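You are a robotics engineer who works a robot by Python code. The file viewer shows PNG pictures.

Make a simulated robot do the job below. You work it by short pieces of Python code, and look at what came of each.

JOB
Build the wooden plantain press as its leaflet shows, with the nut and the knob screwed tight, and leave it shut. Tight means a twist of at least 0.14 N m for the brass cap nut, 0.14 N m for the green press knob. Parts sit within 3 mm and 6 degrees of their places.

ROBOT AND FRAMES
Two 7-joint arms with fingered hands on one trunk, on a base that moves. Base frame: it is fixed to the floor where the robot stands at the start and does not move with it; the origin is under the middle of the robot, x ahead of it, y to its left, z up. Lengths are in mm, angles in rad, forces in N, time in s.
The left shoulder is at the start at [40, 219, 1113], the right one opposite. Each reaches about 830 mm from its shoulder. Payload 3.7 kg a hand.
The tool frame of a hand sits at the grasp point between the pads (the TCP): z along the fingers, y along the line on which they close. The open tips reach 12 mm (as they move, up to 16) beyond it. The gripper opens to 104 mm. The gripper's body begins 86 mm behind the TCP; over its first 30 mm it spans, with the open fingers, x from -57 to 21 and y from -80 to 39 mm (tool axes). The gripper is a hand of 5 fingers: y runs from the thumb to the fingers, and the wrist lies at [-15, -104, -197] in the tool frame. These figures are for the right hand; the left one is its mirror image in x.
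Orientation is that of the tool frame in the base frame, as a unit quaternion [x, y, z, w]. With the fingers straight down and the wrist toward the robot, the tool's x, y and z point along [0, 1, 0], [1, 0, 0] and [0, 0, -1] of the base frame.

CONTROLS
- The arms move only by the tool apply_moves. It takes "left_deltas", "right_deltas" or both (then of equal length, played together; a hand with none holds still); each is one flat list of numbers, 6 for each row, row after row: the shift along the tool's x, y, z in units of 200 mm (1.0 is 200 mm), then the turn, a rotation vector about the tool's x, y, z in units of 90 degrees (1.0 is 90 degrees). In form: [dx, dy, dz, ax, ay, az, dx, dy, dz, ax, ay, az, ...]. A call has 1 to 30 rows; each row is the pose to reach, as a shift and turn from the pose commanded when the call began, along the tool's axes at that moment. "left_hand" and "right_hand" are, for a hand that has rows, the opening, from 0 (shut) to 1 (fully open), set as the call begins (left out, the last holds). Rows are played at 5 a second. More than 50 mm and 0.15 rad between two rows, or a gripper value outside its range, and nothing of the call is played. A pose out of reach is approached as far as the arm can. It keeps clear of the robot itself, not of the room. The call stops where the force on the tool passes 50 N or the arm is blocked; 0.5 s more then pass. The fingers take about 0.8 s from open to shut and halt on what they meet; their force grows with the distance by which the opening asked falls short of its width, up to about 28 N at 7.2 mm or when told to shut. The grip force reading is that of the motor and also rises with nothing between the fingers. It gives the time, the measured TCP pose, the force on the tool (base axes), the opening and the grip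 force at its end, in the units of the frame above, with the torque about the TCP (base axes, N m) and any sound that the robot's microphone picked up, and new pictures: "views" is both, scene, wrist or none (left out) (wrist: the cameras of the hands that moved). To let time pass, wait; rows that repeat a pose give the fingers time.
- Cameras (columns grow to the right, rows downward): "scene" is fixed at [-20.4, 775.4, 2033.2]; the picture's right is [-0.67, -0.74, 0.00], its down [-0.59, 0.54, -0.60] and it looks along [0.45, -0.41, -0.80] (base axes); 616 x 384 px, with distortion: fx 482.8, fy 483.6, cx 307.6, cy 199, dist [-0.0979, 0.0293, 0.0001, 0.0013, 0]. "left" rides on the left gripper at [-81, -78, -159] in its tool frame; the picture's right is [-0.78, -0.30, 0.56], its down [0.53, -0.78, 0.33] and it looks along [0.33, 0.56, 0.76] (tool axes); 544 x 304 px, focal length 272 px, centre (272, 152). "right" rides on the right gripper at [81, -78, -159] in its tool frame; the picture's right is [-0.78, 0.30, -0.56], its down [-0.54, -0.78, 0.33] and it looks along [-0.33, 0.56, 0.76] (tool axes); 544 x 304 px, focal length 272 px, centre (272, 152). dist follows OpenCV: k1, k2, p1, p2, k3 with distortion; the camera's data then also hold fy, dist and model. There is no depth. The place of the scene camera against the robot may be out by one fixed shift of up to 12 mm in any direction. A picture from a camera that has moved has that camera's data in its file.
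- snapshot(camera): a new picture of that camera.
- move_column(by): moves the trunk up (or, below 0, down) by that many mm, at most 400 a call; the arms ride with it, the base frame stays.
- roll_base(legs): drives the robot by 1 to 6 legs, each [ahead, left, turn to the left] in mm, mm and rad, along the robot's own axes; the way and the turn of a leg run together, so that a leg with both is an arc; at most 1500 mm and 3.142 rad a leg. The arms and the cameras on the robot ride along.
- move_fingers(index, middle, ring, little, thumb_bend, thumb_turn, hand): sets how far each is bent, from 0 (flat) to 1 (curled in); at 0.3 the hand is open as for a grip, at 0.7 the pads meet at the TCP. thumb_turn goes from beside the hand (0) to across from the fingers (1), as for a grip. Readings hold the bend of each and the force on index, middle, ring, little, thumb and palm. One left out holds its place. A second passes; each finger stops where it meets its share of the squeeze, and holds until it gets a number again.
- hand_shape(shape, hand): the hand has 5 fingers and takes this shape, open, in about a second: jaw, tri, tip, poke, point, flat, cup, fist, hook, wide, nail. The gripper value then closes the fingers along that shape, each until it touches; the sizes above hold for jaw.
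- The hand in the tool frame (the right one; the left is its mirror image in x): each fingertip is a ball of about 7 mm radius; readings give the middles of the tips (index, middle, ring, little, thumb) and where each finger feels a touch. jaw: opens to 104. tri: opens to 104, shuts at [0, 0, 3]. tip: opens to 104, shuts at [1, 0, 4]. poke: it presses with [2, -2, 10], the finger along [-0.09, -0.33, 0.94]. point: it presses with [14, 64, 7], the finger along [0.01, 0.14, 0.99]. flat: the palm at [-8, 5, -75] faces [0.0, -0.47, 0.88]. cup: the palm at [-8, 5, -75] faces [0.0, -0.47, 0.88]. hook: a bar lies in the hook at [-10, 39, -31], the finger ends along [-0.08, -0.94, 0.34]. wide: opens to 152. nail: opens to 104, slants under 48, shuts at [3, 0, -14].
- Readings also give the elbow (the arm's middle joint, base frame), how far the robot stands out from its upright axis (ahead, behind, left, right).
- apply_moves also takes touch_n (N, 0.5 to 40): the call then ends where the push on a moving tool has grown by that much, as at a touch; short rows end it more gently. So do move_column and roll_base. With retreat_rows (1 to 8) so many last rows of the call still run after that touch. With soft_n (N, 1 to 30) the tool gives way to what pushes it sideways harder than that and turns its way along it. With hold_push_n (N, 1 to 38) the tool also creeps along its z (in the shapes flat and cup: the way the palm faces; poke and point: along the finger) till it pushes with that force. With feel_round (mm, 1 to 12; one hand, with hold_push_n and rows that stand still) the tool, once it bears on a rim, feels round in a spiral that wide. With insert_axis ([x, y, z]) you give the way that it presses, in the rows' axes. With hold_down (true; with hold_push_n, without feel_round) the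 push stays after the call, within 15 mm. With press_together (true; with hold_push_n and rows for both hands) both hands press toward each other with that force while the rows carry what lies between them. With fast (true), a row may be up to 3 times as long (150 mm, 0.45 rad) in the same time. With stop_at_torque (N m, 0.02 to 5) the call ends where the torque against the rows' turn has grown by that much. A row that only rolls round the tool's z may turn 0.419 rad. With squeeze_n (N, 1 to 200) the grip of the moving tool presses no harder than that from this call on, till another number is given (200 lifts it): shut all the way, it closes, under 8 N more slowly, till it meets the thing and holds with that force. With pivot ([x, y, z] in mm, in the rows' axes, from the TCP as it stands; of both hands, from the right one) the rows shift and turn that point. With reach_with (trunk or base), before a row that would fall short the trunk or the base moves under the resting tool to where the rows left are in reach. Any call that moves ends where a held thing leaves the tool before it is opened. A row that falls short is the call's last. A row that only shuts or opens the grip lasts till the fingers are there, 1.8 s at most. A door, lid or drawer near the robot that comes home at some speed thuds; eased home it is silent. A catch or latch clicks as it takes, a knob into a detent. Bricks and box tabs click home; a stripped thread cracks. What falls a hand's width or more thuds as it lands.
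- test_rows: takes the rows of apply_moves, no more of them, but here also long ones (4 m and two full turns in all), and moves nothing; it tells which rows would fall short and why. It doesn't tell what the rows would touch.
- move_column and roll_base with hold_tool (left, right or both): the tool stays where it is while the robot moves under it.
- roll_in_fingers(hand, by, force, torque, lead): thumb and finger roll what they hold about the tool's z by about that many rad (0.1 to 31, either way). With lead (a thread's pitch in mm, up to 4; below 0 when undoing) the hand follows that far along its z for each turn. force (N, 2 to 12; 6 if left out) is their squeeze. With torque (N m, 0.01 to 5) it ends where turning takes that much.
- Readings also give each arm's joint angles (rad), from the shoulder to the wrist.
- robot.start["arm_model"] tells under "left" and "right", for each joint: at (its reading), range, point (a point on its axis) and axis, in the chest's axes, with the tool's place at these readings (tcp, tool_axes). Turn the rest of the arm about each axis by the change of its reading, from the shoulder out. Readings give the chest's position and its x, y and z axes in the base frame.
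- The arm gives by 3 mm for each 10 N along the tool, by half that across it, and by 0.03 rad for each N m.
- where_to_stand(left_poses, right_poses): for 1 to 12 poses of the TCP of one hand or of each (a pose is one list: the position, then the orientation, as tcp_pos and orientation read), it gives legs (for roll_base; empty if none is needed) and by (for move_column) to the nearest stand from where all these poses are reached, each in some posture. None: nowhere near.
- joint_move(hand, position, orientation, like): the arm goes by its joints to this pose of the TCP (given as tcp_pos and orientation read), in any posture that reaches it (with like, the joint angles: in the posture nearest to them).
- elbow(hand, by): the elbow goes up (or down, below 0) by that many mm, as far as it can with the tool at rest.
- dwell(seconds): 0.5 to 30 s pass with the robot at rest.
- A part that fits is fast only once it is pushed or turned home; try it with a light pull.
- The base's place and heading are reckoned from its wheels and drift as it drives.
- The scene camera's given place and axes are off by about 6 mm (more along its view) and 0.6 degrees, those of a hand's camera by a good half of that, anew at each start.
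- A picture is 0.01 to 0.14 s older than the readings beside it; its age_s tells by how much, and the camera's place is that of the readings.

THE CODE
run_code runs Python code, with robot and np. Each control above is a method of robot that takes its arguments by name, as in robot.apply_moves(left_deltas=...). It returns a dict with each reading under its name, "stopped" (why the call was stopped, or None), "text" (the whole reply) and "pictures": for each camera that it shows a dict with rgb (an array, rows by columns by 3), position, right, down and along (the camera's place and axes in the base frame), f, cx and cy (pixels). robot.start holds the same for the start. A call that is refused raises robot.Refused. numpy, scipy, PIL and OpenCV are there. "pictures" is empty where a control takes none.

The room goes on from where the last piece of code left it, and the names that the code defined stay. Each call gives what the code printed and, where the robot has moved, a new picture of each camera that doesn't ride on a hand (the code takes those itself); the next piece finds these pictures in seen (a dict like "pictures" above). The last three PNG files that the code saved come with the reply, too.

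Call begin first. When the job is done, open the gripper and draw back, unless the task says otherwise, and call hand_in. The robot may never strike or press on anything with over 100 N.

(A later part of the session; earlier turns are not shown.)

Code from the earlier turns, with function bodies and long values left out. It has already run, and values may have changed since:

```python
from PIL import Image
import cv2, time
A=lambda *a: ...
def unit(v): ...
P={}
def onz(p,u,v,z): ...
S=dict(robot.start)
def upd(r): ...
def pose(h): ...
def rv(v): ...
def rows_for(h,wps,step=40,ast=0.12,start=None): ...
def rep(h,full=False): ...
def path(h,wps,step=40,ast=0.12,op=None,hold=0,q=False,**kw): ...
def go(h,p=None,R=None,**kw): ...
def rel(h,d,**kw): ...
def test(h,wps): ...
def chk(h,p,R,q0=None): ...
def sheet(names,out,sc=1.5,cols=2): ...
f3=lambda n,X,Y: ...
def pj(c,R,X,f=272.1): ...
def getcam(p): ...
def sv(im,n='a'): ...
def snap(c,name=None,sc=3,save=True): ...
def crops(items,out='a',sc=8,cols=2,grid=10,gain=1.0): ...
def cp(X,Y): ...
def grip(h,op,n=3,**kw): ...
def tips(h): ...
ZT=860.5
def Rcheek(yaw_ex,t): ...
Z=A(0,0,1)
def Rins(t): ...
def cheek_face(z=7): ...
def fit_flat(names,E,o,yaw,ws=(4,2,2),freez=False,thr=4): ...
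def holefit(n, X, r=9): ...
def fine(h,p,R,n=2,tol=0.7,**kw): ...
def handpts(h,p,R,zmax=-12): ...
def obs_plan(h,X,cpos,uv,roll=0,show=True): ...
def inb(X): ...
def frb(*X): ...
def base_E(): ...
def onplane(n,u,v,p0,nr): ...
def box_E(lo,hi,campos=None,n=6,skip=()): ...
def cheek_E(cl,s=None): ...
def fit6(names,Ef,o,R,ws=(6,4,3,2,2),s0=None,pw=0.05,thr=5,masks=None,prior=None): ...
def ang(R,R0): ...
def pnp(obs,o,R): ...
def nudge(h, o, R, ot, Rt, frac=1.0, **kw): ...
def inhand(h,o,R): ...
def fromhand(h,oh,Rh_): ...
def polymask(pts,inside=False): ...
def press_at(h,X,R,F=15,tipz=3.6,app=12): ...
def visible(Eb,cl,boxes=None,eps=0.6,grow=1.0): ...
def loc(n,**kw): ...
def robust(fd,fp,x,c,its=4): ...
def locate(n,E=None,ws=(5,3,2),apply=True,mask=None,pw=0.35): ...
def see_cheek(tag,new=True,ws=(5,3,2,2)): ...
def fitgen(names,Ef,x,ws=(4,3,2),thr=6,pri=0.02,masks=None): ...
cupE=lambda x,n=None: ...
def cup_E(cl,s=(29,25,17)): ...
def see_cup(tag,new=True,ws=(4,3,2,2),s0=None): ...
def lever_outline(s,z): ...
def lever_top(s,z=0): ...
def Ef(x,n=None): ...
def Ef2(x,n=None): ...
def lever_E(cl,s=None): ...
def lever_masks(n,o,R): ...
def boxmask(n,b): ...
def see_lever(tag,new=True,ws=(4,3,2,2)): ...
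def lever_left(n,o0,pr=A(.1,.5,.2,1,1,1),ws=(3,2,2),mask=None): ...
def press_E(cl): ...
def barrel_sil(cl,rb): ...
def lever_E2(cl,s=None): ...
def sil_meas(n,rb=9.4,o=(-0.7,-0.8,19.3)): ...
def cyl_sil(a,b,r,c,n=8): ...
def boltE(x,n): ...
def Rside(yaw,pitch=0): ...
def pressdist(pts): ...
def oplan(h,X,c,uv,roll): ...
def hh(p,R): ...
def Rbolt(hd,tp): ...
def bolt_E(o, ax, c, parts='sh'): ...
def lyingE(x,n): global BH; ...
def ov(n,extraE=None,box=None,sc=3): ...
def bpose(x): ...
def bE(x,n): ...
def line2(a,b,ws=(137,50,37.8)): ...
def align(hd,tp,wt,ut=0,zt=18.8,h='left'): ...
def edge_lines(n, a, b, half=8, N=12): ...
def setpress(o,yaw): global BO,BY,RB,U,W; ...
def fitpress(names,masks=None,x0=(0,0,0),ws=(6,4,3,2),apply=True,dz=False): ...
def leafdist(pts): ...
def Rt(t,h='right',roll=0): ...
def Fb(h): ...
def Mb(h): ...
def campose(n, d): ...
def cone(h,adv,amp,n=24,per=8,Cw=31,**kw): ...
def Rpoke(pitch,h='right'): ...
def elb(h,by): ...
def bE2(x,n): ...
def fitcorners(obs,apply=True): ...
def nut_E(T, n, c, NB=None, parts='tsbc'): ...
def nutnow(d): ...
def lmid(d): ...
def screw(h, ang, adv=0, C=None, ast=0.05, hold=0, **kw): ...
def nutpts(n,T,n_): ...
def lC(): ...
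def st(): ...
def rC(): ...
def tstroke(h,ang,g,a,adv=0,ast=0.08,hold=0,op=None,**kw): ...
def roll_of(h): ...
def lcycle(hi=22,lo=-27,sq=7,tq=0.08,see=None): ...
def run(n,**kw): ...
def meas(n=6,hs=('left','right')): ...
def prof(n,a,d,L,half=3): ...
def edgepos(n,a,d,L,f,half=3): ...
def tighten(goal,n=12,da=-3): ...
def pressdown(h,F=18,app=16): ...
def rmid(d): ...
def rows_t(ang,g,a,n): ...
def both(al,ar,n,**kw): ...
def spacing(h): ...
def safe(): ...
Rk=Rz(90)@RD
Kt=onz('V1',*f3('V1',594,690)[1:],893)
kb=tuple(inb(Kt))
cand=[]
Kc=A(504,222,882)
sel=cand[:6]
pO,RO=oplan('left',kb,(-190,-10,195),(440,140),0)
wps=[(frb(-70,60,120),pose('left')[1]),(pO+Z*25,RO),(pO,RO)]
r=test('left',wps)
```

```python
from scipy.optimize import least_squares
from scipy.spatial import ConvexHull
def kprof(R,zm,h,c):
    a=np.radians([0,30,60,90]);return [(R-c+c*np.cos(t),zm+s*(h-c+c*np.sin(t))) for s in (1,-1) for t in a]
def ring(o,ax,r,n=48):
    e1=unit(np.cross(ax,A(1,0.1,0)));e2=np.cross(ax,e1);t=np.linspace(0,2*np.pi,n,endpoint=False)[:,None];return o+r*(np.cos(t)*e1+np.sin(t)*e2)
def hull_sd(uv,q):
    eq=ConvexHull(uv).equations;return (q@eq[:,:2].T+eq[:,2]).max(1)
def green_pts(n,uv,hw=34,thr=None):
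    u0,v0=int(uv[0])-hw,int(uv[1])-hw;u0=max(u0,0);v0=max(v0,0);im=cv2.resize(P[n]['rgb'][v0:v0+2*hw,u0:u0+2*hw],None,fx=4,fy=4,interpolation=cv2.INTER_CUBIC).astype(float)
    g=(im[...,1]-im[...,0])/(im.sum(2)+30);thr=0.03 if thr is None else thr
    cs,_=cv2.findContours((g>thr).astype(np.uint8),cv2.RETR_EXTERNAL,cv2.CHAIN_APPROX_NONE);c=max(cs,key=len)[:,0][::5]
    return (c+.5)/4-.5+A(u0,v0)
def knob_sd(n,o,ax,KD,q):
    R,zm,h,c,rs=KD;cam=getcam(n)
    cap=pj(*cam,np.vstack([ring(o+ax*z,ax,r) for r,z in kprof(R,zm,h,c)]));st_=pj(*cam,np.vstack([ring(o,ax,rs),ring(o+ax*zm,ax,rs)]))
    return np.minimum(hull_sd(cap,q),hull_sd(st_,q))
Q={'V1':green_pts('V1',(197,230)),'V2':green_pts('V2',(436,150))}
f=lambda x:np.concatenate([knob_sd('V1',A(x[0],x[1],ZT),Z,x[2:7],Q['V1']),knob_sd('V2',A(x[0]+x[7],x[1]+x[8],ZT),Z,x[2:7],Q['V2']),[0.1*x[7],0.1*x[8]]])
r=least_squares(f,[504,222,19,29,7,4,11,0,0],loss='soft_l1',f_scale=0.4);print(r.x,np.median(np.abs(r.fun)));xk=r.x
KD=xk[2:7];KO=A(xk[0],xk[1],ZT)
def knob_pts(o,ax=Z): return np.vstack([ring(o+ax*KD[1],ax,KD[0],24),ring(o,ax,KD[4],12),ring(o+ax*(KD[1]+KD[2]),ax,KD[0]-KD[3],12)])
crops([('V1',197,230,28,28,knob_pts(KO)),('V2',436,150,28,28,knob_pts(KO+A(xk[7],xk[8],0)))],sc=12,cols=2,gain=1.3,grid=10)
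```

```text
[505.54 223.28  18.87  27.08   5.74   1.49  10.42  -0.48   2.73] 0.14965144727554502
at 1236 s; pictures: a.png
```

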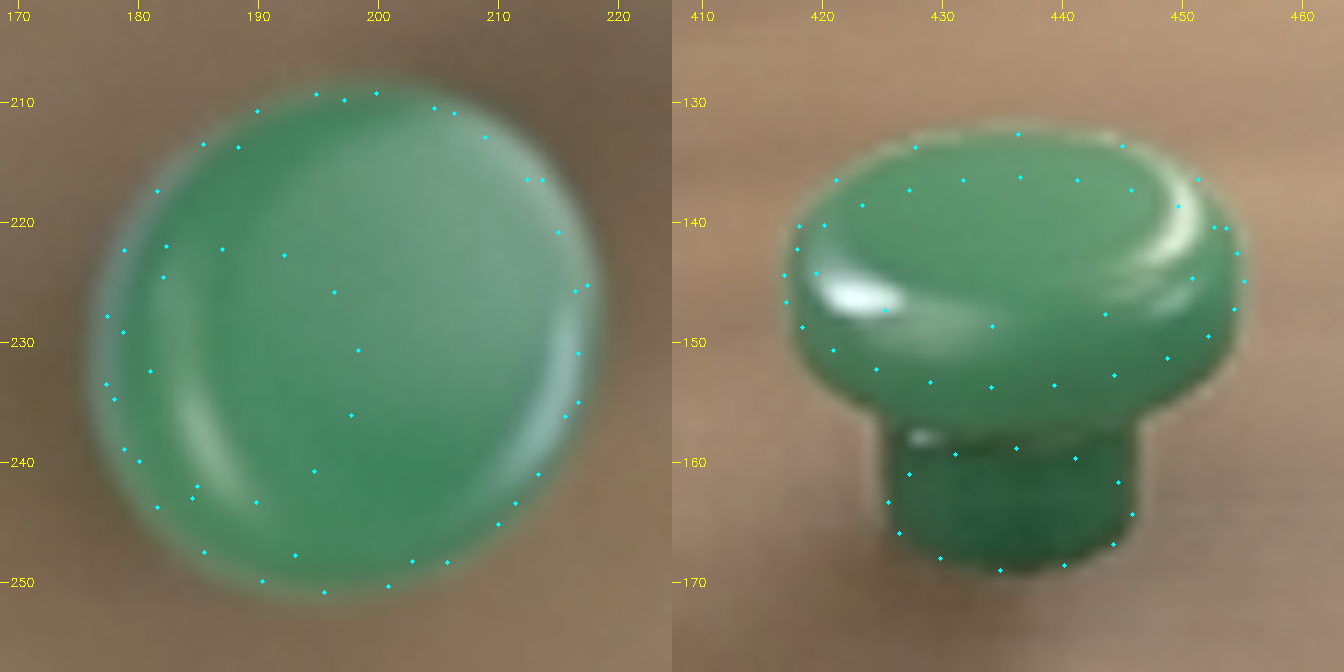

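```python
grip('right',0.48,3,squeeze_n=7);print(S['right_fingertips'])
GK=A(0,-0.6,3.3)
pk=KO+Z*27-Rk@GK
go('right',pk+Z*35,Rk,step=15,hold=2,q=True)
snap('right','V3',save=False)
def fitknob(n,o0,z=None,ax=Z):
    q=green_pts(n,pj(*getcam(n),(o0+ax*27)[None])[0],40)
    r=least_squares(lambda x:knob_sd(n,o0+A(x[0],x[1],0),ax,KD,q),[0,0],loss='cauchy',f_scale=0.4);return o0+A(r.x[0],r.x[1],0)
KO2=fitknob('V3',KO);print(KO2)
pk=KO2+Z*27-Rk@GK
go('right',pk+Z*14,Rk,step=6,hold=1,q=True);go('right',pk+Z*1.5,Rk,step=2,hold=2,touch_n=2)
snap('right','V4',save=False);snap('left','V4l',save=False)
t0=tips('right')[[0,4]];print(t0,fitknob('V4',KO2))
crops([('V4',265,207,45,50,np.vstack([t0,knob_pts(KO2)])),('V4l',436,140,45,50,np.vstack([t0,knob_pts(KO+A(xk[7],xk[8],0))]))],sc=9,cols=2,gain=1.3,grid=10)
```

```text
[[0.3, 31.2, 5.0], [-8.8, -3.5, -46.9], [-24.7, -7.0, -54.6], [-36.4, -8.9, -61.1], [0.1, -32.4, 3.2]]
[506.54 222.17 860.5 ]
right t=1243 p=[505.  222.5 891.3] F=[-0.3 -0.2  0.7] M=[-0.01  0.01  0.03] op=49.0 ff=0.1 [0.0, 0.0, 0.0, 0.0, 0.0, 0.0] stop=None
[[504.64 253.69 886.24]
 [504.96 190.09 888.16]] [506.43 223.61 860.5 ]
at 1243 s; pictures: scene, a.png
```

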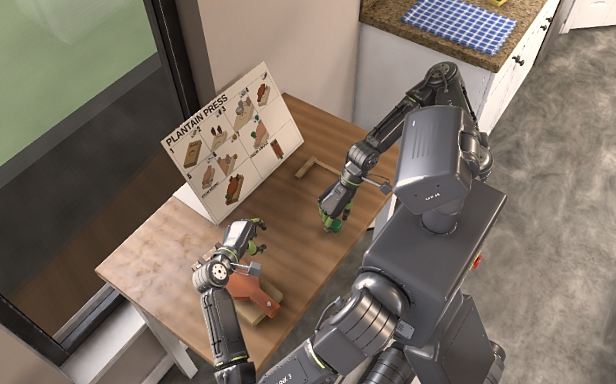

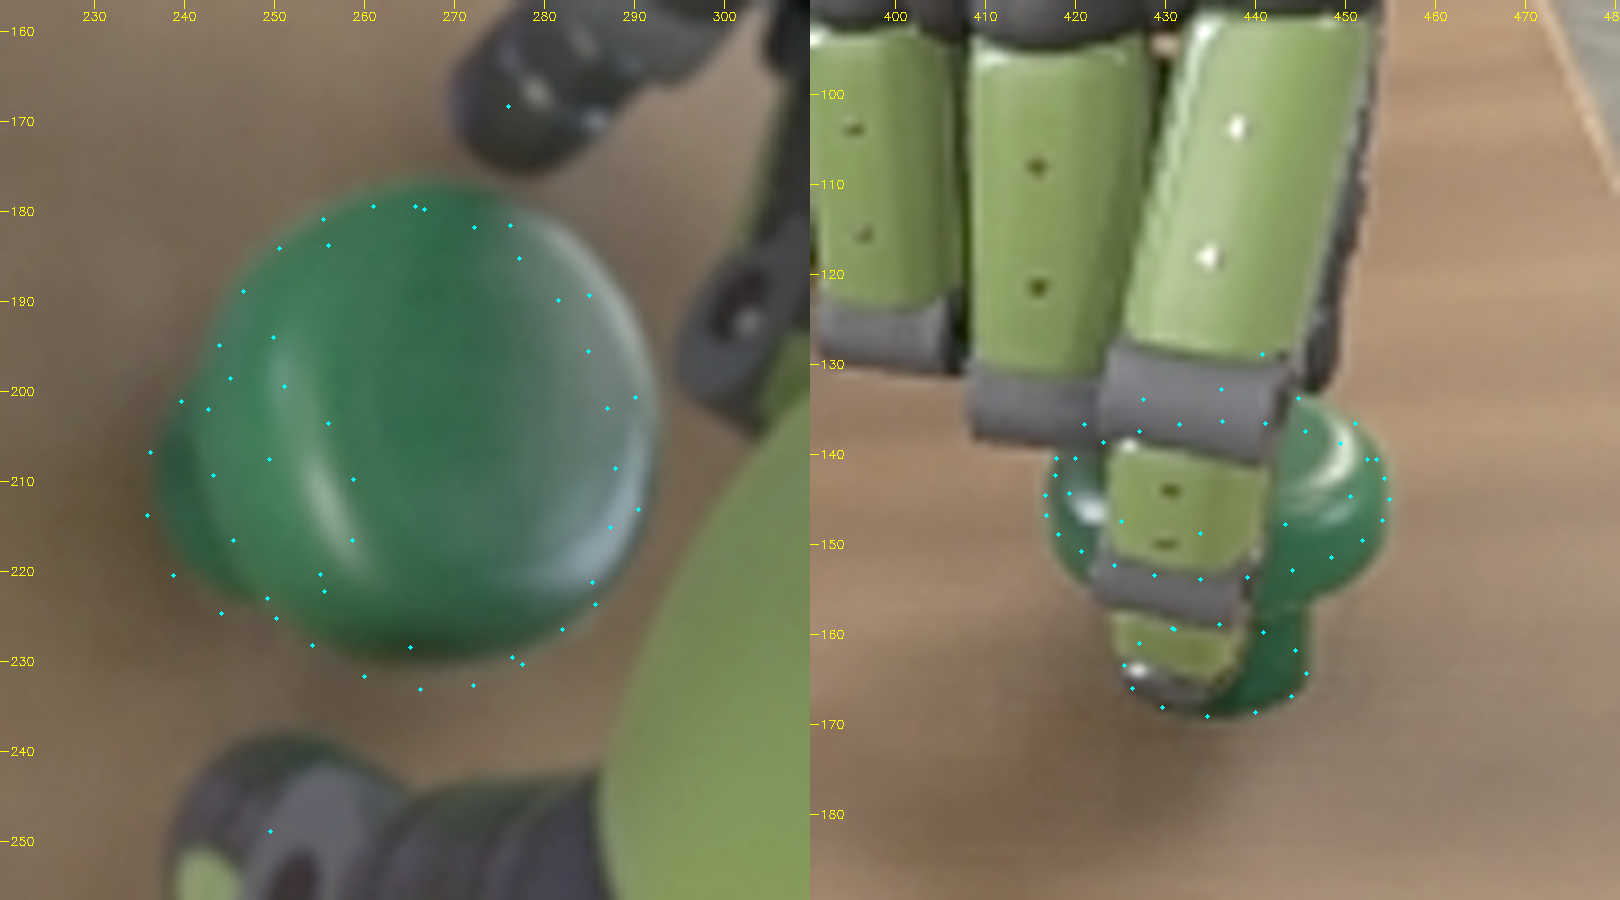

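```python
import inspect
snap('left','k1l',save=False);snap('right','k1r',save=False);snap('scene','k1s',save=False)
sheet(['k1l','k1r'],'a',sc=2,cols=1)
sv(cv2.resize(P['k1s']['rgb'],None,fx=2,fy=2,interpolation=cv2.INTER_CUBIC),'b')
rep('left',True);rep('right',True)
print(tips('right'))
```

```text
left t=1243 p=[571.2 429.9 964.9] F=[ 0.7 -0.4 -0.4] M=[-0.01  0.02  0.  ] op=34.5 ff=0.1 [0.1, 0.0, 0.1, 0.0, 0.1, 0.1] stop=None
  R cols [[0.762, 0.529, -0.373], [0.647, -0.6, 0.47], [0.025, -0.6, -0.8]] 
  q [0.436, 0.738, -0.546, 1.883, 1.723, -0.92, -0.485] elb [241.7, 722.4, 1008.2] 
  tips [[0.5, 25.7, 4.0], [9.4, -4.6, -47.2], [24.2, -6.9, -55.7], [35.8, -8.9, -61.8], [0.6, -26.0, 3.2]]
right t=1243 p=[505.  222.5 891.3] F=[-0.3 -0.2  0.7] M=[-0.01  0.01  0.03] op=49.0 ff=0.1 [0.0, 0.0, 0.0, 0.0, 0.0, 0.0] stop=None
  R cols [[-1.0, -0.002, 0.0], [-0.002, 1.0, -0.002], [0.0, -0.002, -1.0]] 
  q [1.522, 1.03, -2.049, 2.274, 1.239, -0.555, -0.07] elb [488.3, -155.1, 1204.9] 
  tips [[0.3, 31.2, 5.0], [-8.8, -3.5, -46.9], [-24.7, -7.0, -54.6], [-36.4, -8.9, -61.1], [0.1, -32.4, 3.2]]
[[504.64 253.69 886.24]
 [513.81 219.11 938.21]
 [529.71 215.66 945.91]
 [541.42 213.8  952.42]
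 [504.96 190.09 888.16]]
at 1243 s; pictures: a.png, b.png
```

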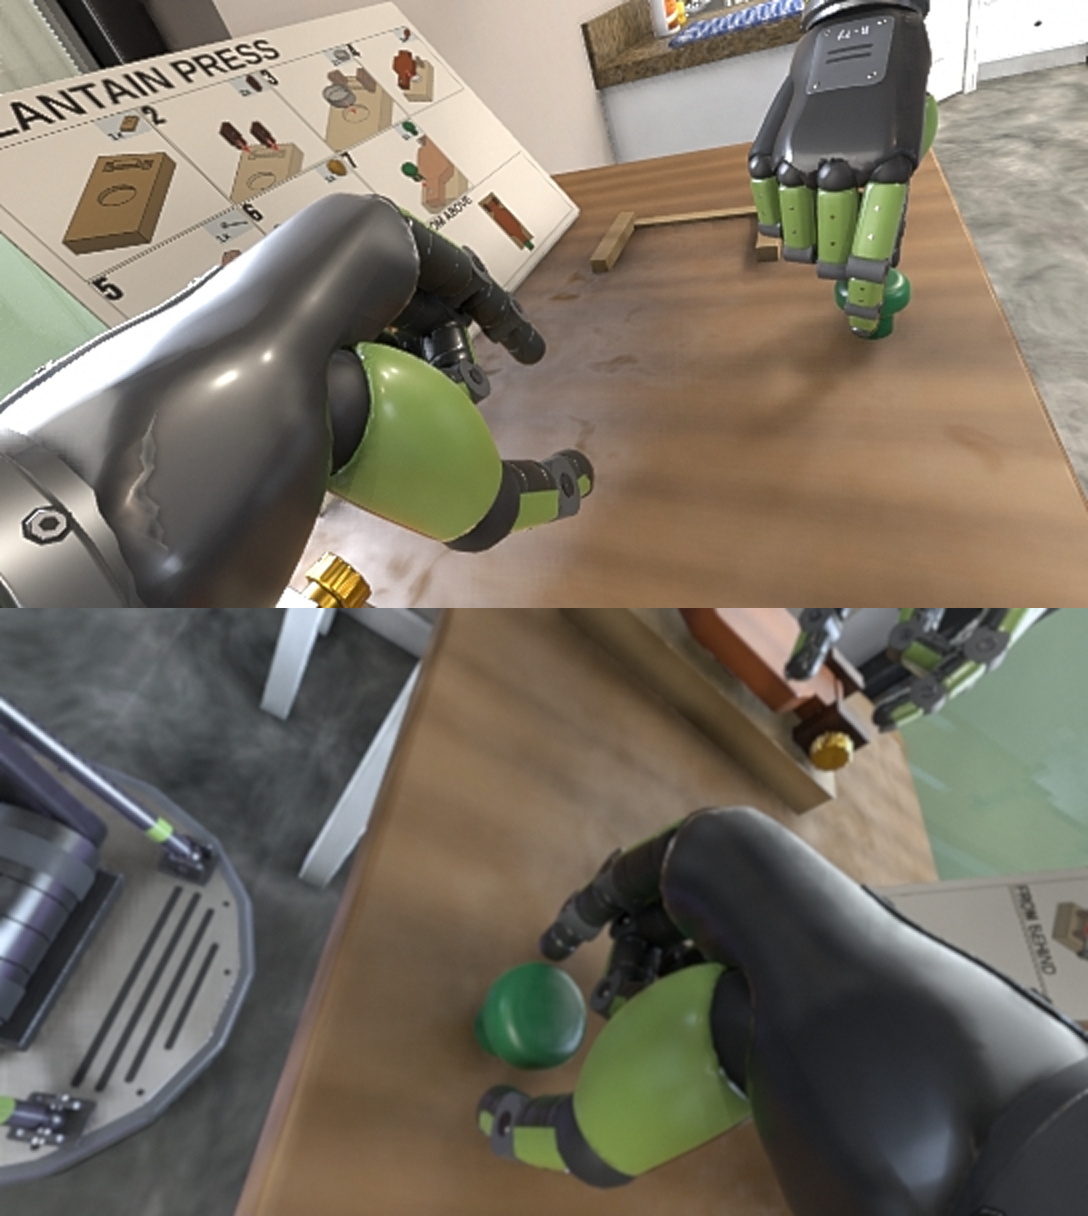

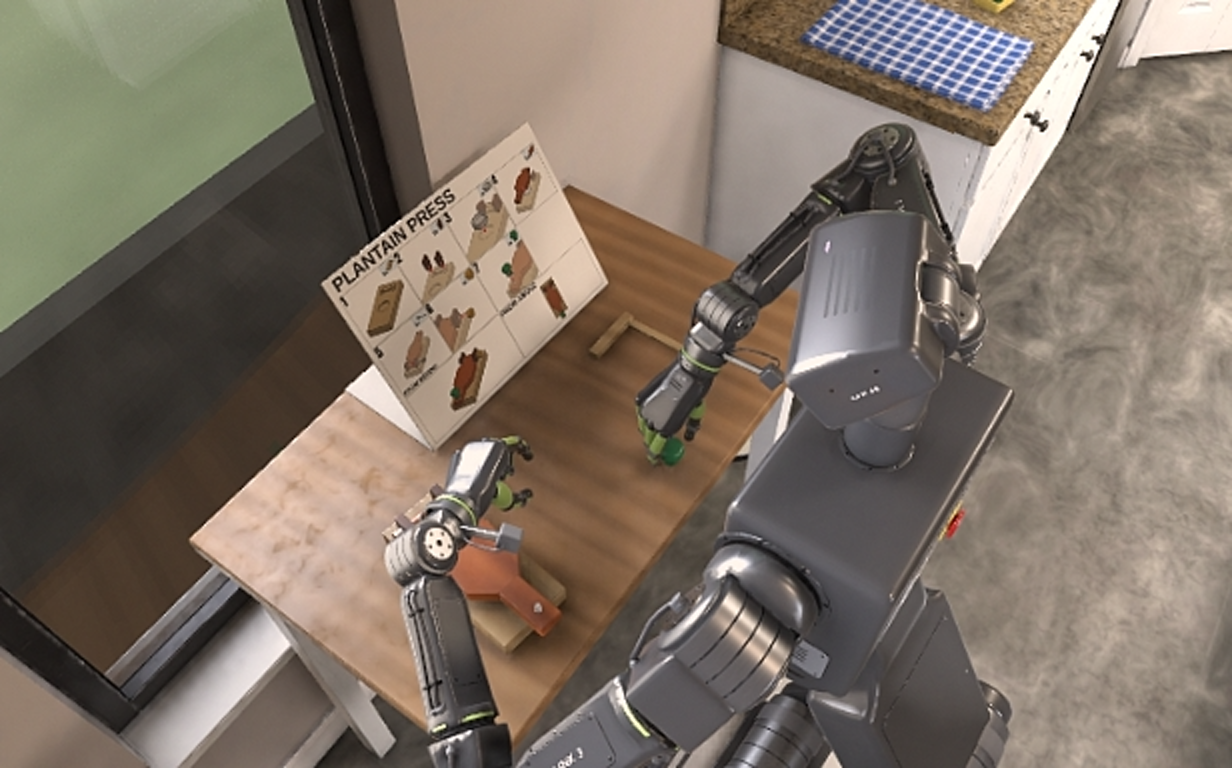

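```python
o=fitknob('k1r',A(506.4,223.6,860.5));print(o, fitknob('k1l',A(506.4,223.6,860.5)))
go('right',A(505.8,223.8,891.5),Rk,hold=1)
print(tips('right')[[0,4]])
r=grip('right',0.0,n=6,squeeze_n=7);rep('right',True)
print(tips('right')[[0,4]])
snap('left','k2l',save=False);snap('right','k2r',save=False)
crops([('k2l',435,150,50,40),('k2r',268,205,50,40)],sc=7)
```

```text
[506.4  223.59 860.5 ] [517.97 216.16 860.5 ]
right t=1243 p=[507.4 224.5 890.6] F=[-0.3 -0.1 -0.3] M=[-0.01  0.02 -0.02] op=49.0 ff=0.0 [0.0, 0.0, 0.0, 0.0, 0.0, 0.0] stop=None
[[507.04 255.68 885.48]
 [507.36 192.09 887.53]]
right t=1245 p=[507.4 224.5 890.5] F=[-0.1 -0.6  0.1] M=[ 0.01  0.   -0.05] op=33.8 ff=6.9 [5.2, 0.0, 0.1, 0.0, 5.5, 0.1] stop=None
  R cols [[-1.0, -0.002, 0.0], [-0.002, 1.0, -0.004], [0.0, -0.004, -1.0]] 
  q [1.52, 1.021, -2.046, 2.269, 1.239, -0.557, -0.066] elb [490.9, -150.4, 1204.4] 
  tips [[-0.6, 22.0, 3.2], [-9.0, -3.5, -58.5], [-25.3, -5.2, -65.2], [-37.1, -6.0, -70.1], [0.5, -25.0, 3.3]]
[[507.96 246.49 887.21]
 [506.95 199.49 887.3 ]]
at 1245 s; pictures: scene, a.png
```

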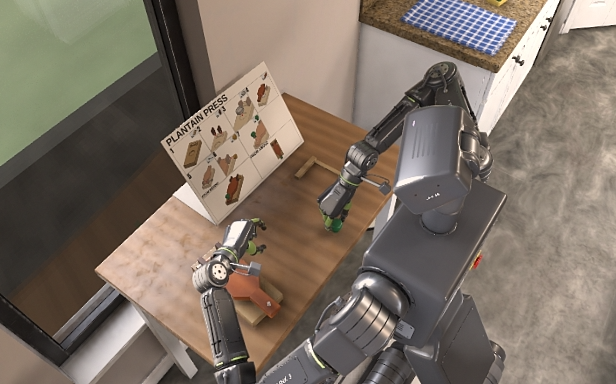

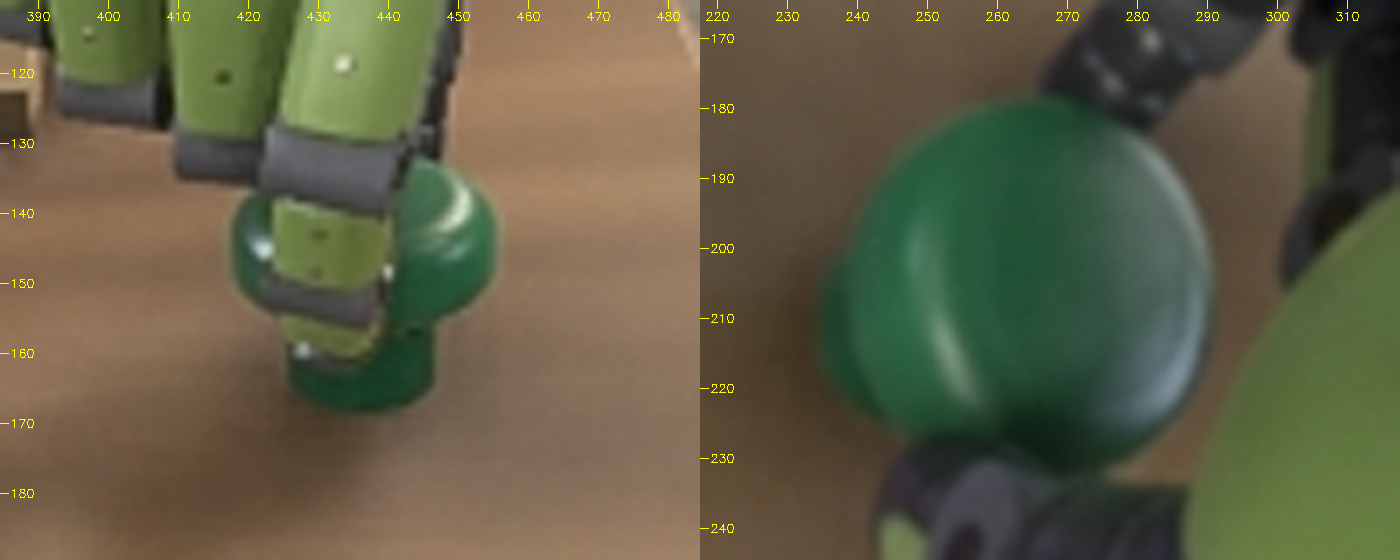

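```python
print(r['text'])
o2=fitknob('k2r',A(506.4,223.6,860.5));print(o2)
crops([('k2r',268,205,50,40,np.vstack([knob_pts(o2),tips('right')[[0,4]]])),('k1r',268,205,50,40,knob_pts(o))],sc=7)
```

```text
time: 1245.4
left_tcp_pos: [571.6, 430.1, 964.4]
left_orientation: [0.889, 0.331, -0.099, 0.301]
left_contact_force: [0.6, 0.6, 0.3]
left_mean force: [0.02, 0.23, -0.02]
left_moment: [0.01, 0.01, 0.01]
left_opening: 34.5
left_finger_force: 0.1
left_shape: tip
left_bend: [0.56, 0.93, 0.95, 0.96, 0.57, 1.0]
left_finger forces: [0.0, 0.1, 0.0, 0.1, 0.0, 0.1]
left_fingertips: [[0.5, 25.7, 4.0], [9.4, -4.6, -47.2], [24.2, -6.9, -55.7], [35.8, -8.9, -61.8], [0.6, -26.0, 3.2]]
left_joint angles: [0.435, 0.738, -0.546, 1.883, 1.724, -0.92, -0.485]
left_elbow: [241.7, 722.4, 1008.2]
right_tcp_pos: [507.4, 224.5, 890.5]
right_orientation: [-0.001, 1.0, -0.002, 0.0]
right_contact_force: [-0.1, -0.6, 0.1]
right_mean force: [-0.07, 0.03, -0.06]
right_moment: [0.01, 0.0, -0.05]
right_opening: 33.8
right_finger_force: 6.9
right_shape: tip
right_bend: [0.59, 1.0, 1.0, 1.0, 0.57, 1.0]
right_finger forces: [5.2, 0.0, 0.1, 0.0, 5.5, 0.1]
right_fingertips: [[-0.6, 22.0, 3.2], [-9.0, -3.5, -58.5], [-25.3, -5.2, -65.2], [-37.1, -6.0, -70.1], [0.5, -25.0, 3.3]]
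right_touch: [[-1.1, 16.7, 5.1], -, -, -, [1.2, -18.6, 4.1]]
right_joint angles: [1.52, 1.021, -2.046, 2.269, 1.239, -0.557, -0.066]
right_elbow: [490.9, -150.4, 1204.4]
right joints allow a turn about the tool's z of: [2.269, -3.665]
trunk travel left (down, up): [-458.0, 13.0]
robot x, y, heading: [177.7, 272.0, 0.211]
stands out: [493.0, 300.0, 504.0, 550.0]
chest position: [178.4, 273.4, 1219.8]
chest axes: [[0.978, 0.2088, -0.0018], [-0.2088, 0.978, 0.0001], [0.0018, 0.0003, 1.0]]
[507.03 222.66 860.5 ]
at 1245 s; pictures: a.png
```

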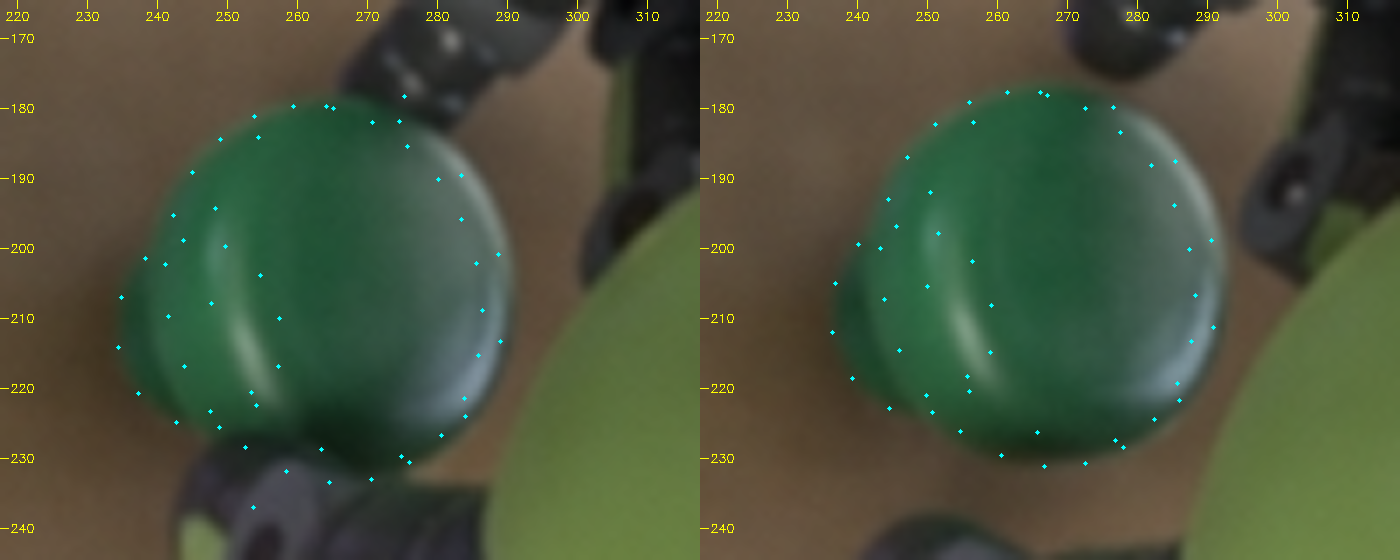

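```python
def touch(h,n=5):
    T=[];C=[]
    for i in range(n):
        r=upd(robot.dwell(seconds=0.5));t=S[h+'_touch']
        try:
            T.append([t[0],t[4]]);C.append([S[h+'_fingertips'][0],S[h+'_fingertips'][4]])
        except Exception as e: print(t)
    T=np.array(T,float);C=np.array(C,float)
    print('touch',T.mean(0).round(1).tolist(),'sd',T.std(0).round(1).tolist(),'rel',(T-C).mean(0).round(1).tolist(),'spacing %.1f'%np.linalg.norm(C.mean(0)[0]-C.mean(0)[1]),S[h+'_finger forces'])
print(S['right_touch'])
touch('right')
grip('right',0.48,n=4)
go('right',A(506.8,223.5,888.6),Rk,hold=1)
r=grip('right',0.0,n=6,squeeze_n=7);rep('right')
touch('right')
```

```text
[[-1.1, 16.7, 5.1], None, None, None, [1.2, -18.6, 4.1]]
touch [[-0.1, 17.3, 4.8], [0.4, -19.1, 4.2]] sd [[0.3, 0.3, 0.5], [1.0, 0.2, 0.4]] rel [[0.5, -4.7, 1.6], [0.4, 5.9, 0.9]] spacing 47.0 [5.6, 0.0, 0.1, 0.0, 5.8, 0.0]
right t=1250 p=[507.4 223.1 889.1] F=[-0.3  0.1 -0.3] M=[ 0.    0.02 -0.01] op=50.3 ff=0.0 [0.0, 0.0, 0.0, 0.0, 0.1, 0.0] stop=None
right t=1253 p=[507.2 223.2 889. ] F=[0.  0.2 1.4] M=[ 0.03 -0.01  0.03] op=33.8 ff=7.3 [5.9, 0.0, 0.1, 0.0, 5.6, 0.0] stop=None
touch [[-0.0, 18.2, 5.0], [-0.5, -19.2, 4.0]] sd [[0.5, 0.4, 0.2], [0.7, 0.4, 0.7]] rel [[-0.2, -5.1, 0.4], [-0.8, 6.1, 0.6]] spacing 48.6 [5.8, 0.0, 0.0, 0.0, 5.5, 0.0]
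at 1255 s; pictures: scene
```

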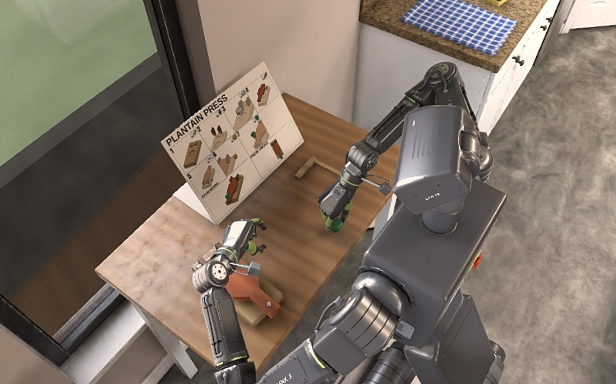

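```python
print(tips('right')[[0,4]])
grip('right',0.48,n=4)
go('right',A(507.0,223.2,886.6),Rk,hold=1)
r=grip('right',0.0,n=6,squeeze_n=7);rep('right')
touch('right');print(tips('right')[[0,4]])
snap('left','k3l',save=False);snap('right','k3r',save=False)
crops([('k3l',435,150,50,40),('k3r',268,205,50,40)],sc=7)
```

```text
[[507.15 246.49 884.35]
 [505.95 197.9  886.15]]
right t=1258 p=[506.8 223.3 887.6] F=[-0.3 -0.7 -0.4] M=[ 0.04 -0.02  0.01] op=49.7 ff=0.0 [0.1, 0.0, 0.1, 0.1, 0.0, 0.0] stop=None
right t=1260 p=[506.5 223.2 886.4] F=[0.  0.4 0.5] M=[ 0.   -0.01  0.01] op=29.5 ff=6.4 [5.7, 0.1, 0.1, 0.1, 5.7, 0.0] stop=None
touch [[0.3, 14.3, 2.3], [-1.2, -17.0, 2.1]] sd [[0.4, 0.4, 0.3], [0.6, 0.3, 0.5]] rel [[-0.4, -5.5, -0.6], [-1.4, 6.0, -1.5]] spacing 42.8 [5.8, 0.1, 0.0, 0.0, 5.7, 0.0]
[[505.81 242.99 883.46]
 [506.48 200.19 882.85]]
at 1262 s; pictures: scene, a.png
```

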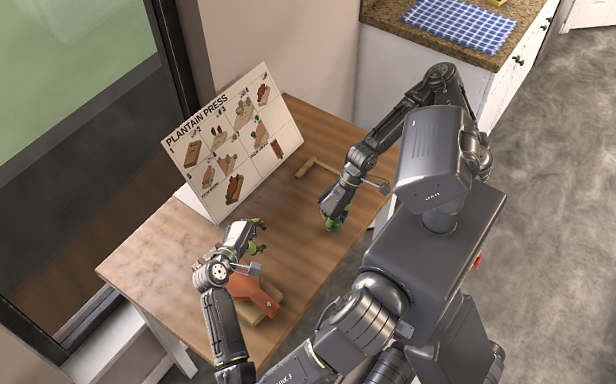

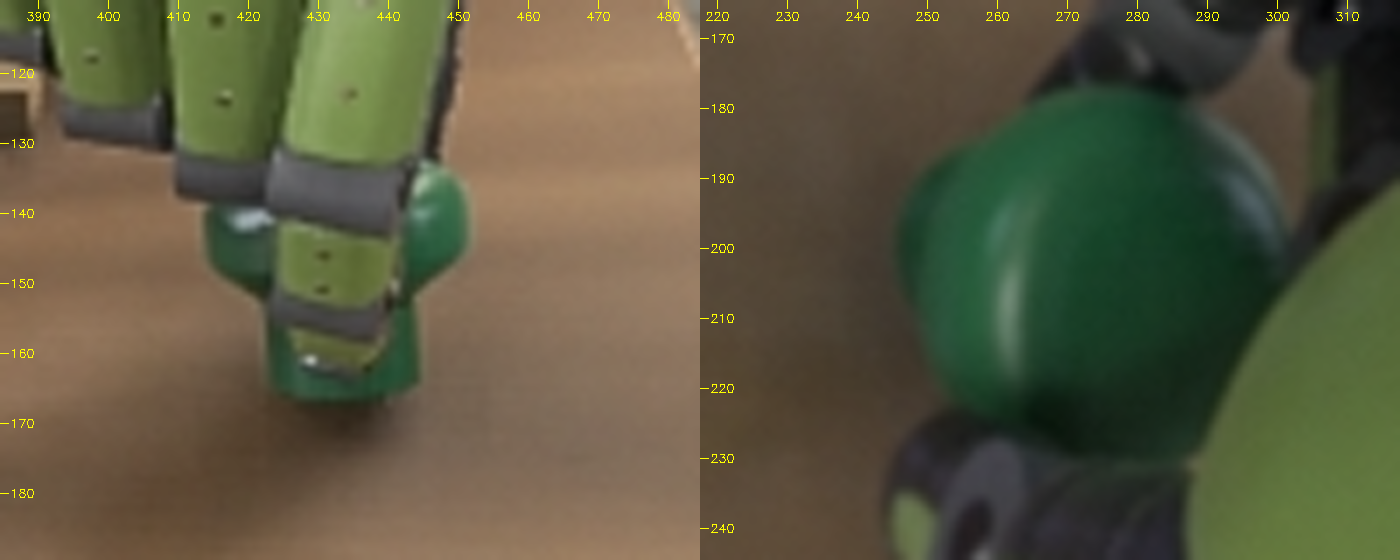

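```python
def gpts(n,uv,hw=36,step=4,thr=0.04,thb=0.12):
    u0,v0=max(int(uv[0])-hw,0),max(int(uv[1])-hw,0);im=cv2.resize(P[n]['rgb'][v0:v0+2*hw,u0:u0+2*hw],None,fx=4,fy=4,interpolation=cv2.INTER_CUBIC).astype(float)
    s=im.sum(2)+30;g=(im[...,1]-im[...,0])/s;b=(im[...,2]-im[...,0])/s
    m=((g>thr)&(b>-0.02)).astype(np.uint8);m=cv2.morphologyEx(m,cv2.MORPH_OPEN,np.ones((5,5),np.uint8))
    cs,_=cv2.findContours(m,cv2.RETR_EXTERNAL,cv2.CHAIN_APPROX_NONE)
    c=np.vstack([c[:,0] for c in cs if len(c)>40])[::step]
    return (c+.5)/4-.5+A(u0,v0)
def showpts(items,out='a',sc=7,hw=45):
    ims=[]
    for n,uv,q,X in items:
        u0,v0=int(np.clip(uv[0]-hw,0,544-2*hw)),int(np.clip(uv[1]-hw,0,304-2*hw));im=np.ascontiguousarray(cv2.resize(P[n]['rgb'][v0:v0+2*hw,u0:u0+2*hw],None,fx=sc,fy=sc,interpolation=cv2.INTER_CUBIC))
        if q is not None:
            for u,v in q: cv2.circle(im,(int((u-u0+.5)*sc),int((v-v0+.5)*sc)),1,(255,0,0),-1)
        if X is not None:
            for u,v in pj(*getcam(n),X): cv2.circle(im,(int((u-u0+.5)*sc),int((v-v0+.5)*sc)),2,(0,255,255),-1)
        ims.append(im)
    while len(ims)%2: ims.append(ims[0]*0)
    Image.fromarray(np.vstack([np.hstack(ims[i:i+2]) for i in range(0,len(ims),2)])).save(out+'.png')
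showpts([(n,uv,gpts(n,uv),knob_pts(o2)) for n,uv in [('k2l',(435,150)),('k2r',(268,205)),('k3l',(435,150)),('k3r',(268,205))]])
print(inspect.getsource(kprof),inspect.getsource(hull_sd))
```

```text
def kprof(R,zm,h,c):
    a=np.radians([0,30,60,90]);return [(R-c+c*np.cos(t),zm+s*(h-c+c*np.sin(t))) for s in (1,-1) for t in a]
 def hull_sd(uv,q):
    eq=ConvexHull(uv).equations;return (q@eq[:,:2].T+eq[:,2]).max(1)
at 1262 s; pictures: a.png
```

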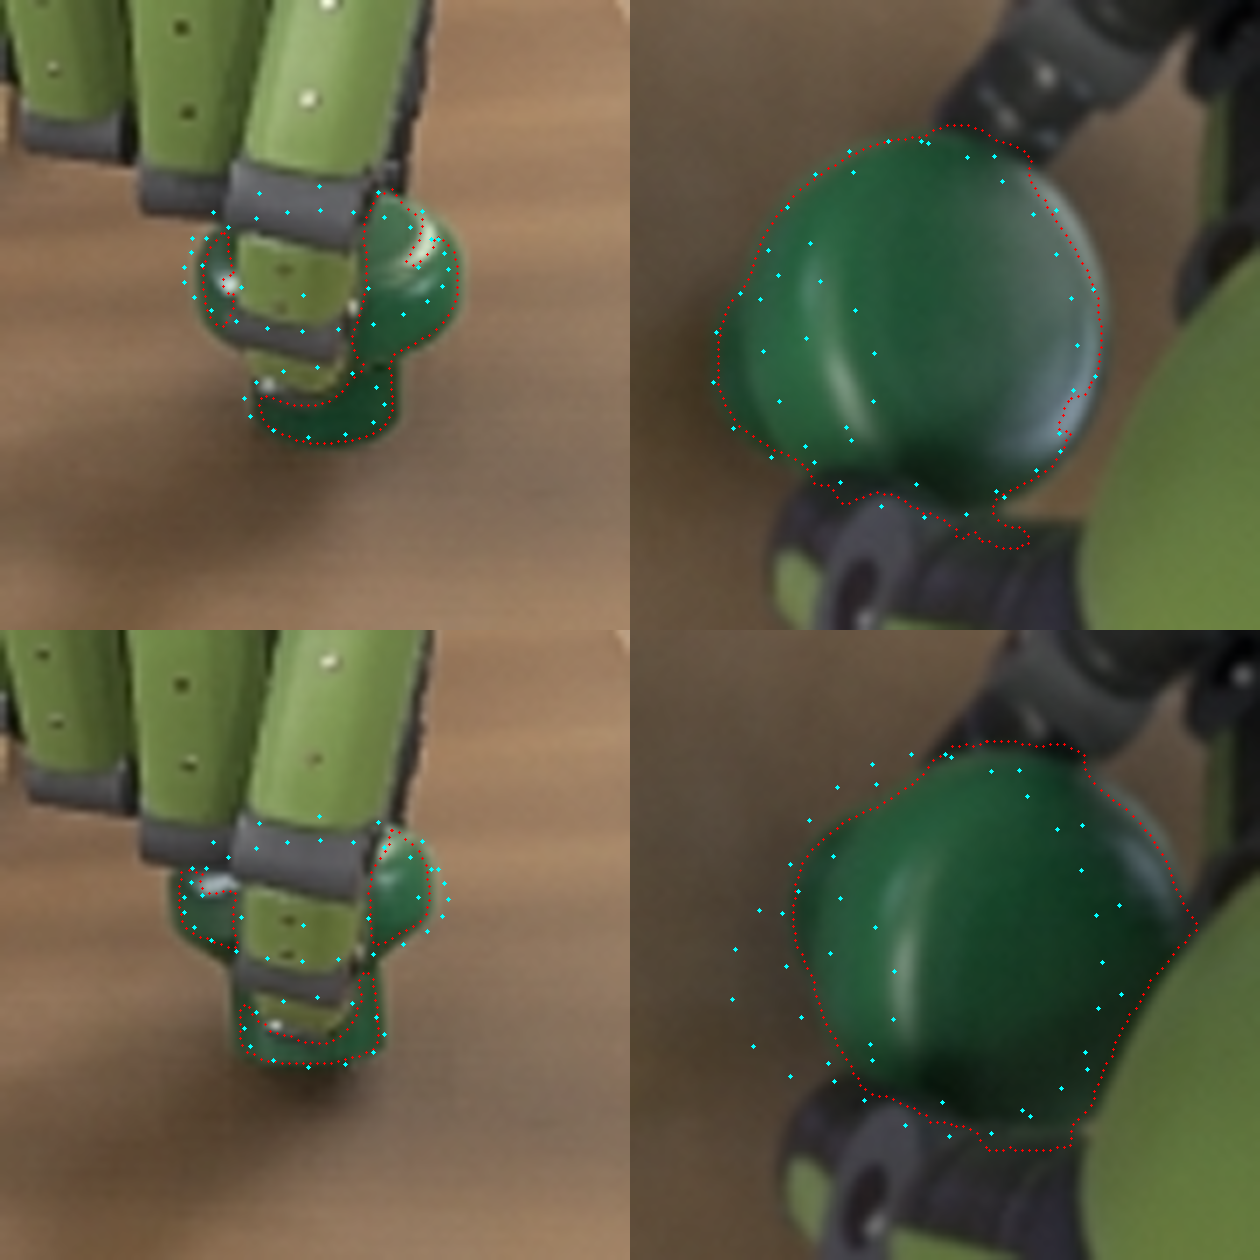

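```python
def cp(pts,u0,v0,sc=7,dx=0): return (A(pts)-A(dx,0))/sc-0.5+A(u0,v0)
q2l=cp([(232,240),(235,215),(250,195),(238,270),(255,295),(287,375),(290,392),(320,407),(360,411),(400,405),(430,385),(435,350),(445,318),(480,295),(497,255),(492,215),(470,180),(440,163)],385,110)
q3l=cp([(205,215),(204,240),(210,265),(235,288),(266,330),(268,365),(272,390),(300,398),(340,401),(380,398),(417,385),(420,360),(416,320),(430,285),(455,265),(470,230),(468,200),(455,175),(430,165)],385,110)
q2r=cp([(818,320),(825,275),(845,240),(870,190),(910,140),(970,105),(1030,95),(1140,135),(1185,185),(1212,260),(1205,340),(1175,410),(1130,455),(830,370),(865,410),(905,430)],218,165,dx=700)
q3r=cp([(897,235),(905,200),(930,165),(960,145),(1000,125),(1040,100),(1080,88),(1130,85),(1180,103),(1220,135),(1260,180),(1285,225),(903,275),(915,320),(930,365),(955,405)],218,165,dx=700)
# shape + left-cam offset from the upright pair
def res(x):
    K=list(x[:5]);o=A(x[5],x[6],ZT)
    return np.r_[knob_sd('k2r',o,Z,K,q2r),knob_sd('k2l',o,Z,K,q2l+x[7:9]),0.1*(x[:5]-A(KD)),0.2*x[7:9]]
rr=least_squares(res,np.r_[KD,507,222.7,0,0]);print(rr.x,np.abs(rr.fun).max(),rr.fun.std())
KD2=list(rr.x[:5]);dl=rr.x[7:9]
def kres(x,obs,K):
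    ax=unit([x[3]/30,x[4]/30,1]);o=x[:3]-ax*K[1]
    return np.concatenate([knob_sd(n,o,ax,K,q) for n,q in obs])
def kfit(obs,c0,K=None):
    K=KD2 if K is None else K
    rr=least_squares(kres,np.r_[c0,0,0],args=(obs,K),loss='soft_l1',f_scale=0.5);x=rr.x;ax=unit([x[3]/30,x[4]/30,1])
    print('cap centre',x[:3].round(1),'axis',ax.round(3),'tilt %.1f'%np.degrees(np.arccos(ax[2])),'bottom',(x[:3]-ax*K[1]).round(1),'res %.2f'%rr.fun.std());return x[:3],ax
kfit([('k2r',q2r),('k2l',q2l+dl)],A(507,222.7,887))
kc,kax=kfit([('k3r',q3r),('k3l',q3l+dl)],A(510,222.7,890))
KDold=list(KD);KD=KD2
showpts([('k3l',(435,150),q3l+dl,knob_pts(kc-kax*KD[1],kax)),('k3r',(268,205),q3r,knob_pts(kc-kax*KD[1],kax))])
```

```text
[ 18.67  27.09   7.69   3.78  10.75 506.99 223.39  -1.91  -0.78] 1.0507236337783468 0.3798313649999431
cap centre [506.8 223.1 887.6] axis [-0.01 -0.03  1.  ] tilt 1.7 bottom [507.2 223.8 860.5] res 0.34
cap centre [510.9 223.5 890.5] axis [ 0.1  -0.35  0.93] tilt 21.1 bottom [508.3 232.9 865.2] res 0.48
at 1262 s; pictures: a.png
```

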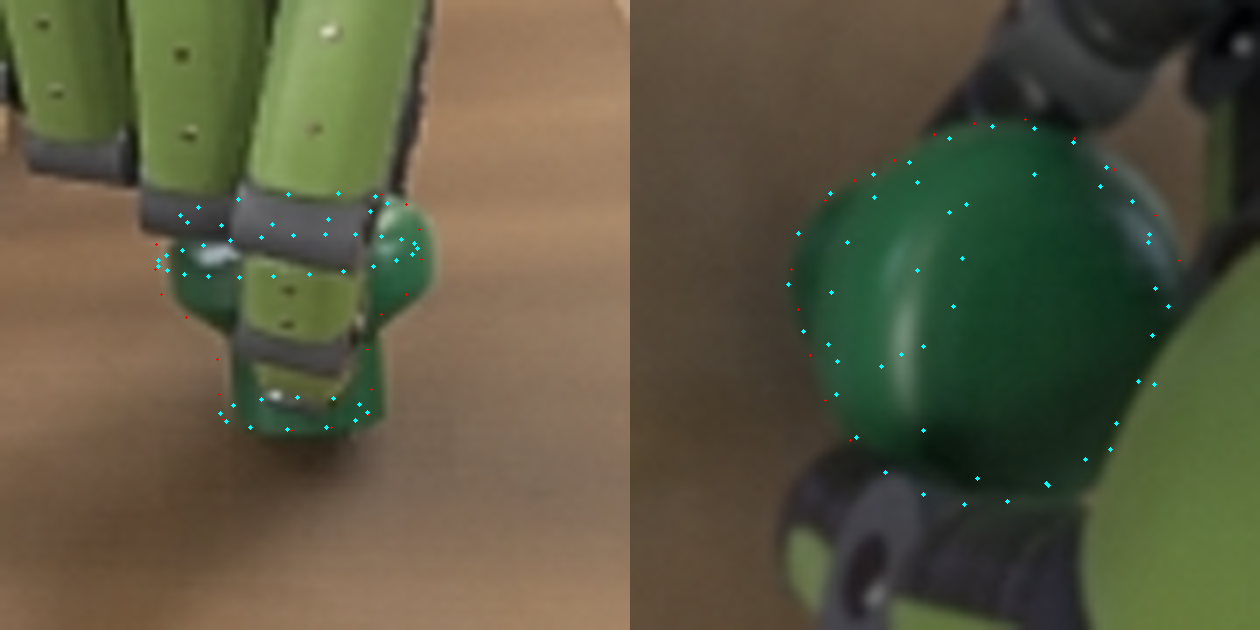

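```python
p,R=pose('right');w=np.cross(kax,Z);w=unit(w)*np.arccos(kax[2])*0.95
Rn=rv(w)@R;pn=kc+rv(w)@(p-kc)+Z*2
chk('right',pn,Rn)
rel('right',Z*3,step=2)
go('right',pn,Rn,ast=0.05,hold=1)
rep('right',True)
snap('left','k4l',save=False);snap('right','k4r',save=False)
crops([('k4l',435,150,50,40),('k4r',268,205,50,40)],sc=7)
```

```text
chk [507. 222. 888.] e 0.000 q [ 1.09  0.82 -1.49  2.28  1.04 -1.28  0.07] m 0.23 elb [ 510. -104. 1115.] wr [ 503.  189. 1110.]
right t=1263 p=[506.1 223.8 889.3] F=[-0.1 -0.2  0.3] M=[-0.01  0.02  0.01] op=29.5 ff=6.8 [5.7, 0.0, 0.0, 0.0, 5.7, 0.0] stop=None
right t=1265 p=[506.2 222.4 889.5] F=[-0.6  0.7 -1. ] M=[ 0.02 -0.01  0.02] op=29.5 ff=7.3 [5.9, 0.1, 0.1, 0.0, 5.7, 0.0] stop=None
right t=1265 p=[506.2 222.4 889.5] F=[-0.6  0.7 -1. ] M=[ 0.02 -0.01  0.02] op=29.5 ff=7.3 [5.9, 0.1, 0.1, 0.0, 5.7, 0.0] stop=None
  R cols [[-0.996, -0.014, -0.093], [0.018, 0.945, -0.327], [0.092, -0.327, -0.94]] 
  q [1.562, 0.773, -2.011, 2.293, 1.077, -0.965, 0.265] elb [537.7, -87.8, 1212.0] 
  tips [[0.7, 19.8, 2.9], [-7.9, -2.0, -58.0], [-24.6, -3.8, -66.3], [-36.9, -5.3, -69.8], [0.7, -23.7, 2.8]]
at 1265 s; pictures: scene, a.png
```

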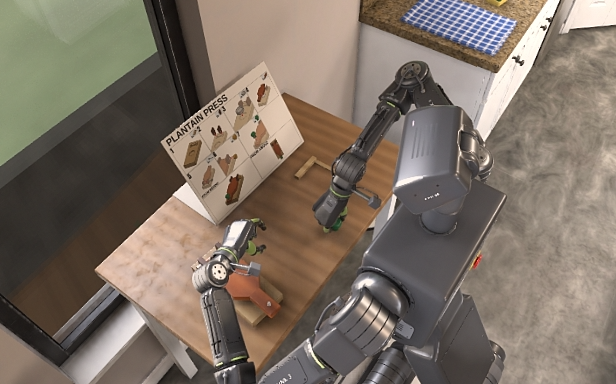

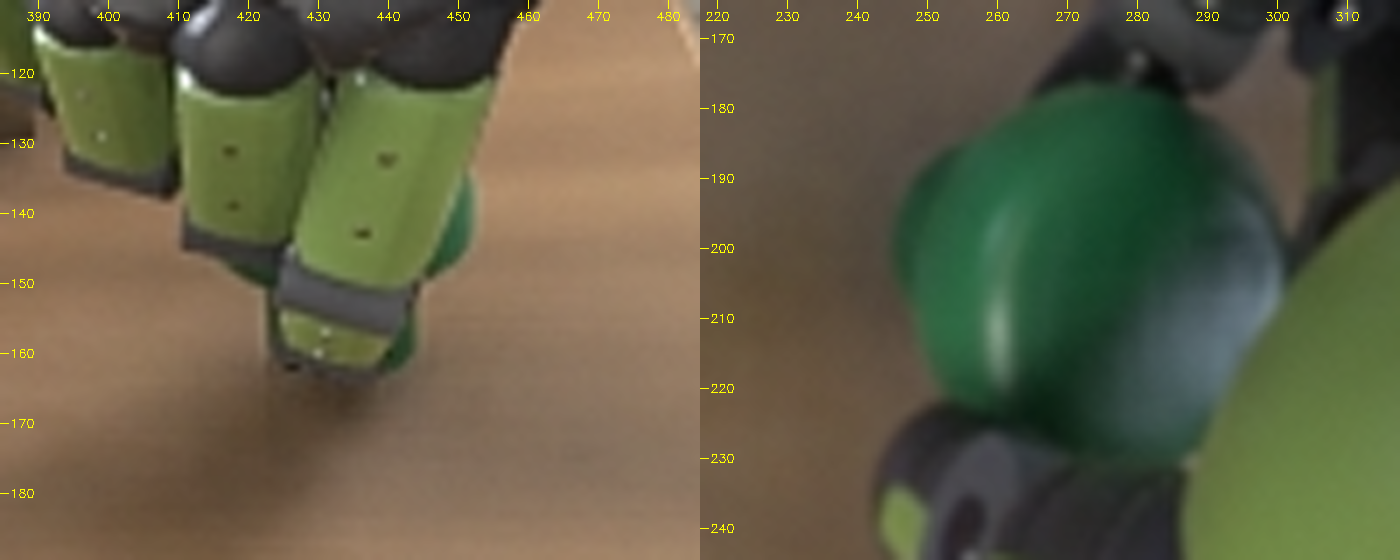

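```python
r=rel('right',-Z*8,step=1,touch_n=1.5,hold=1)
print(tips('right')[[0,4]],S['right_touch'])
snap('left','k5l',save=False);snap('right','k5r',save=False)
crops([('k5l',435,150,50,40),('k5r',268,205,50,40)],sc=7)
```

```text
>> stopped in row 9 (right hand): the force on the tool changed by as much as was asked; the commanded pose now lies on the row's line, as far along as the tool got
right t=1267 p=[507.4 222.2 882.7] F=[-0.2 -0.4  1.4] M=[-0.03 -0.02  0.  ] op=29.3 ff=6.6 [6.1, 0.1, 0.0, 0.0, 5.8, 0.0] stop=stopped in row 9 (right hand): the force on the tool changed by as much as was asked; the commanded pose now lies on the row's line, as far along as the tool got
[[507.32 239.95 873.43]
 [507.41 199.36 887.03]] [[0.1, 14.2, 1.8], None, None, None, [-1.2, -17.1, 2.2]]
at 1267 s; pictures: scene, a.png
```

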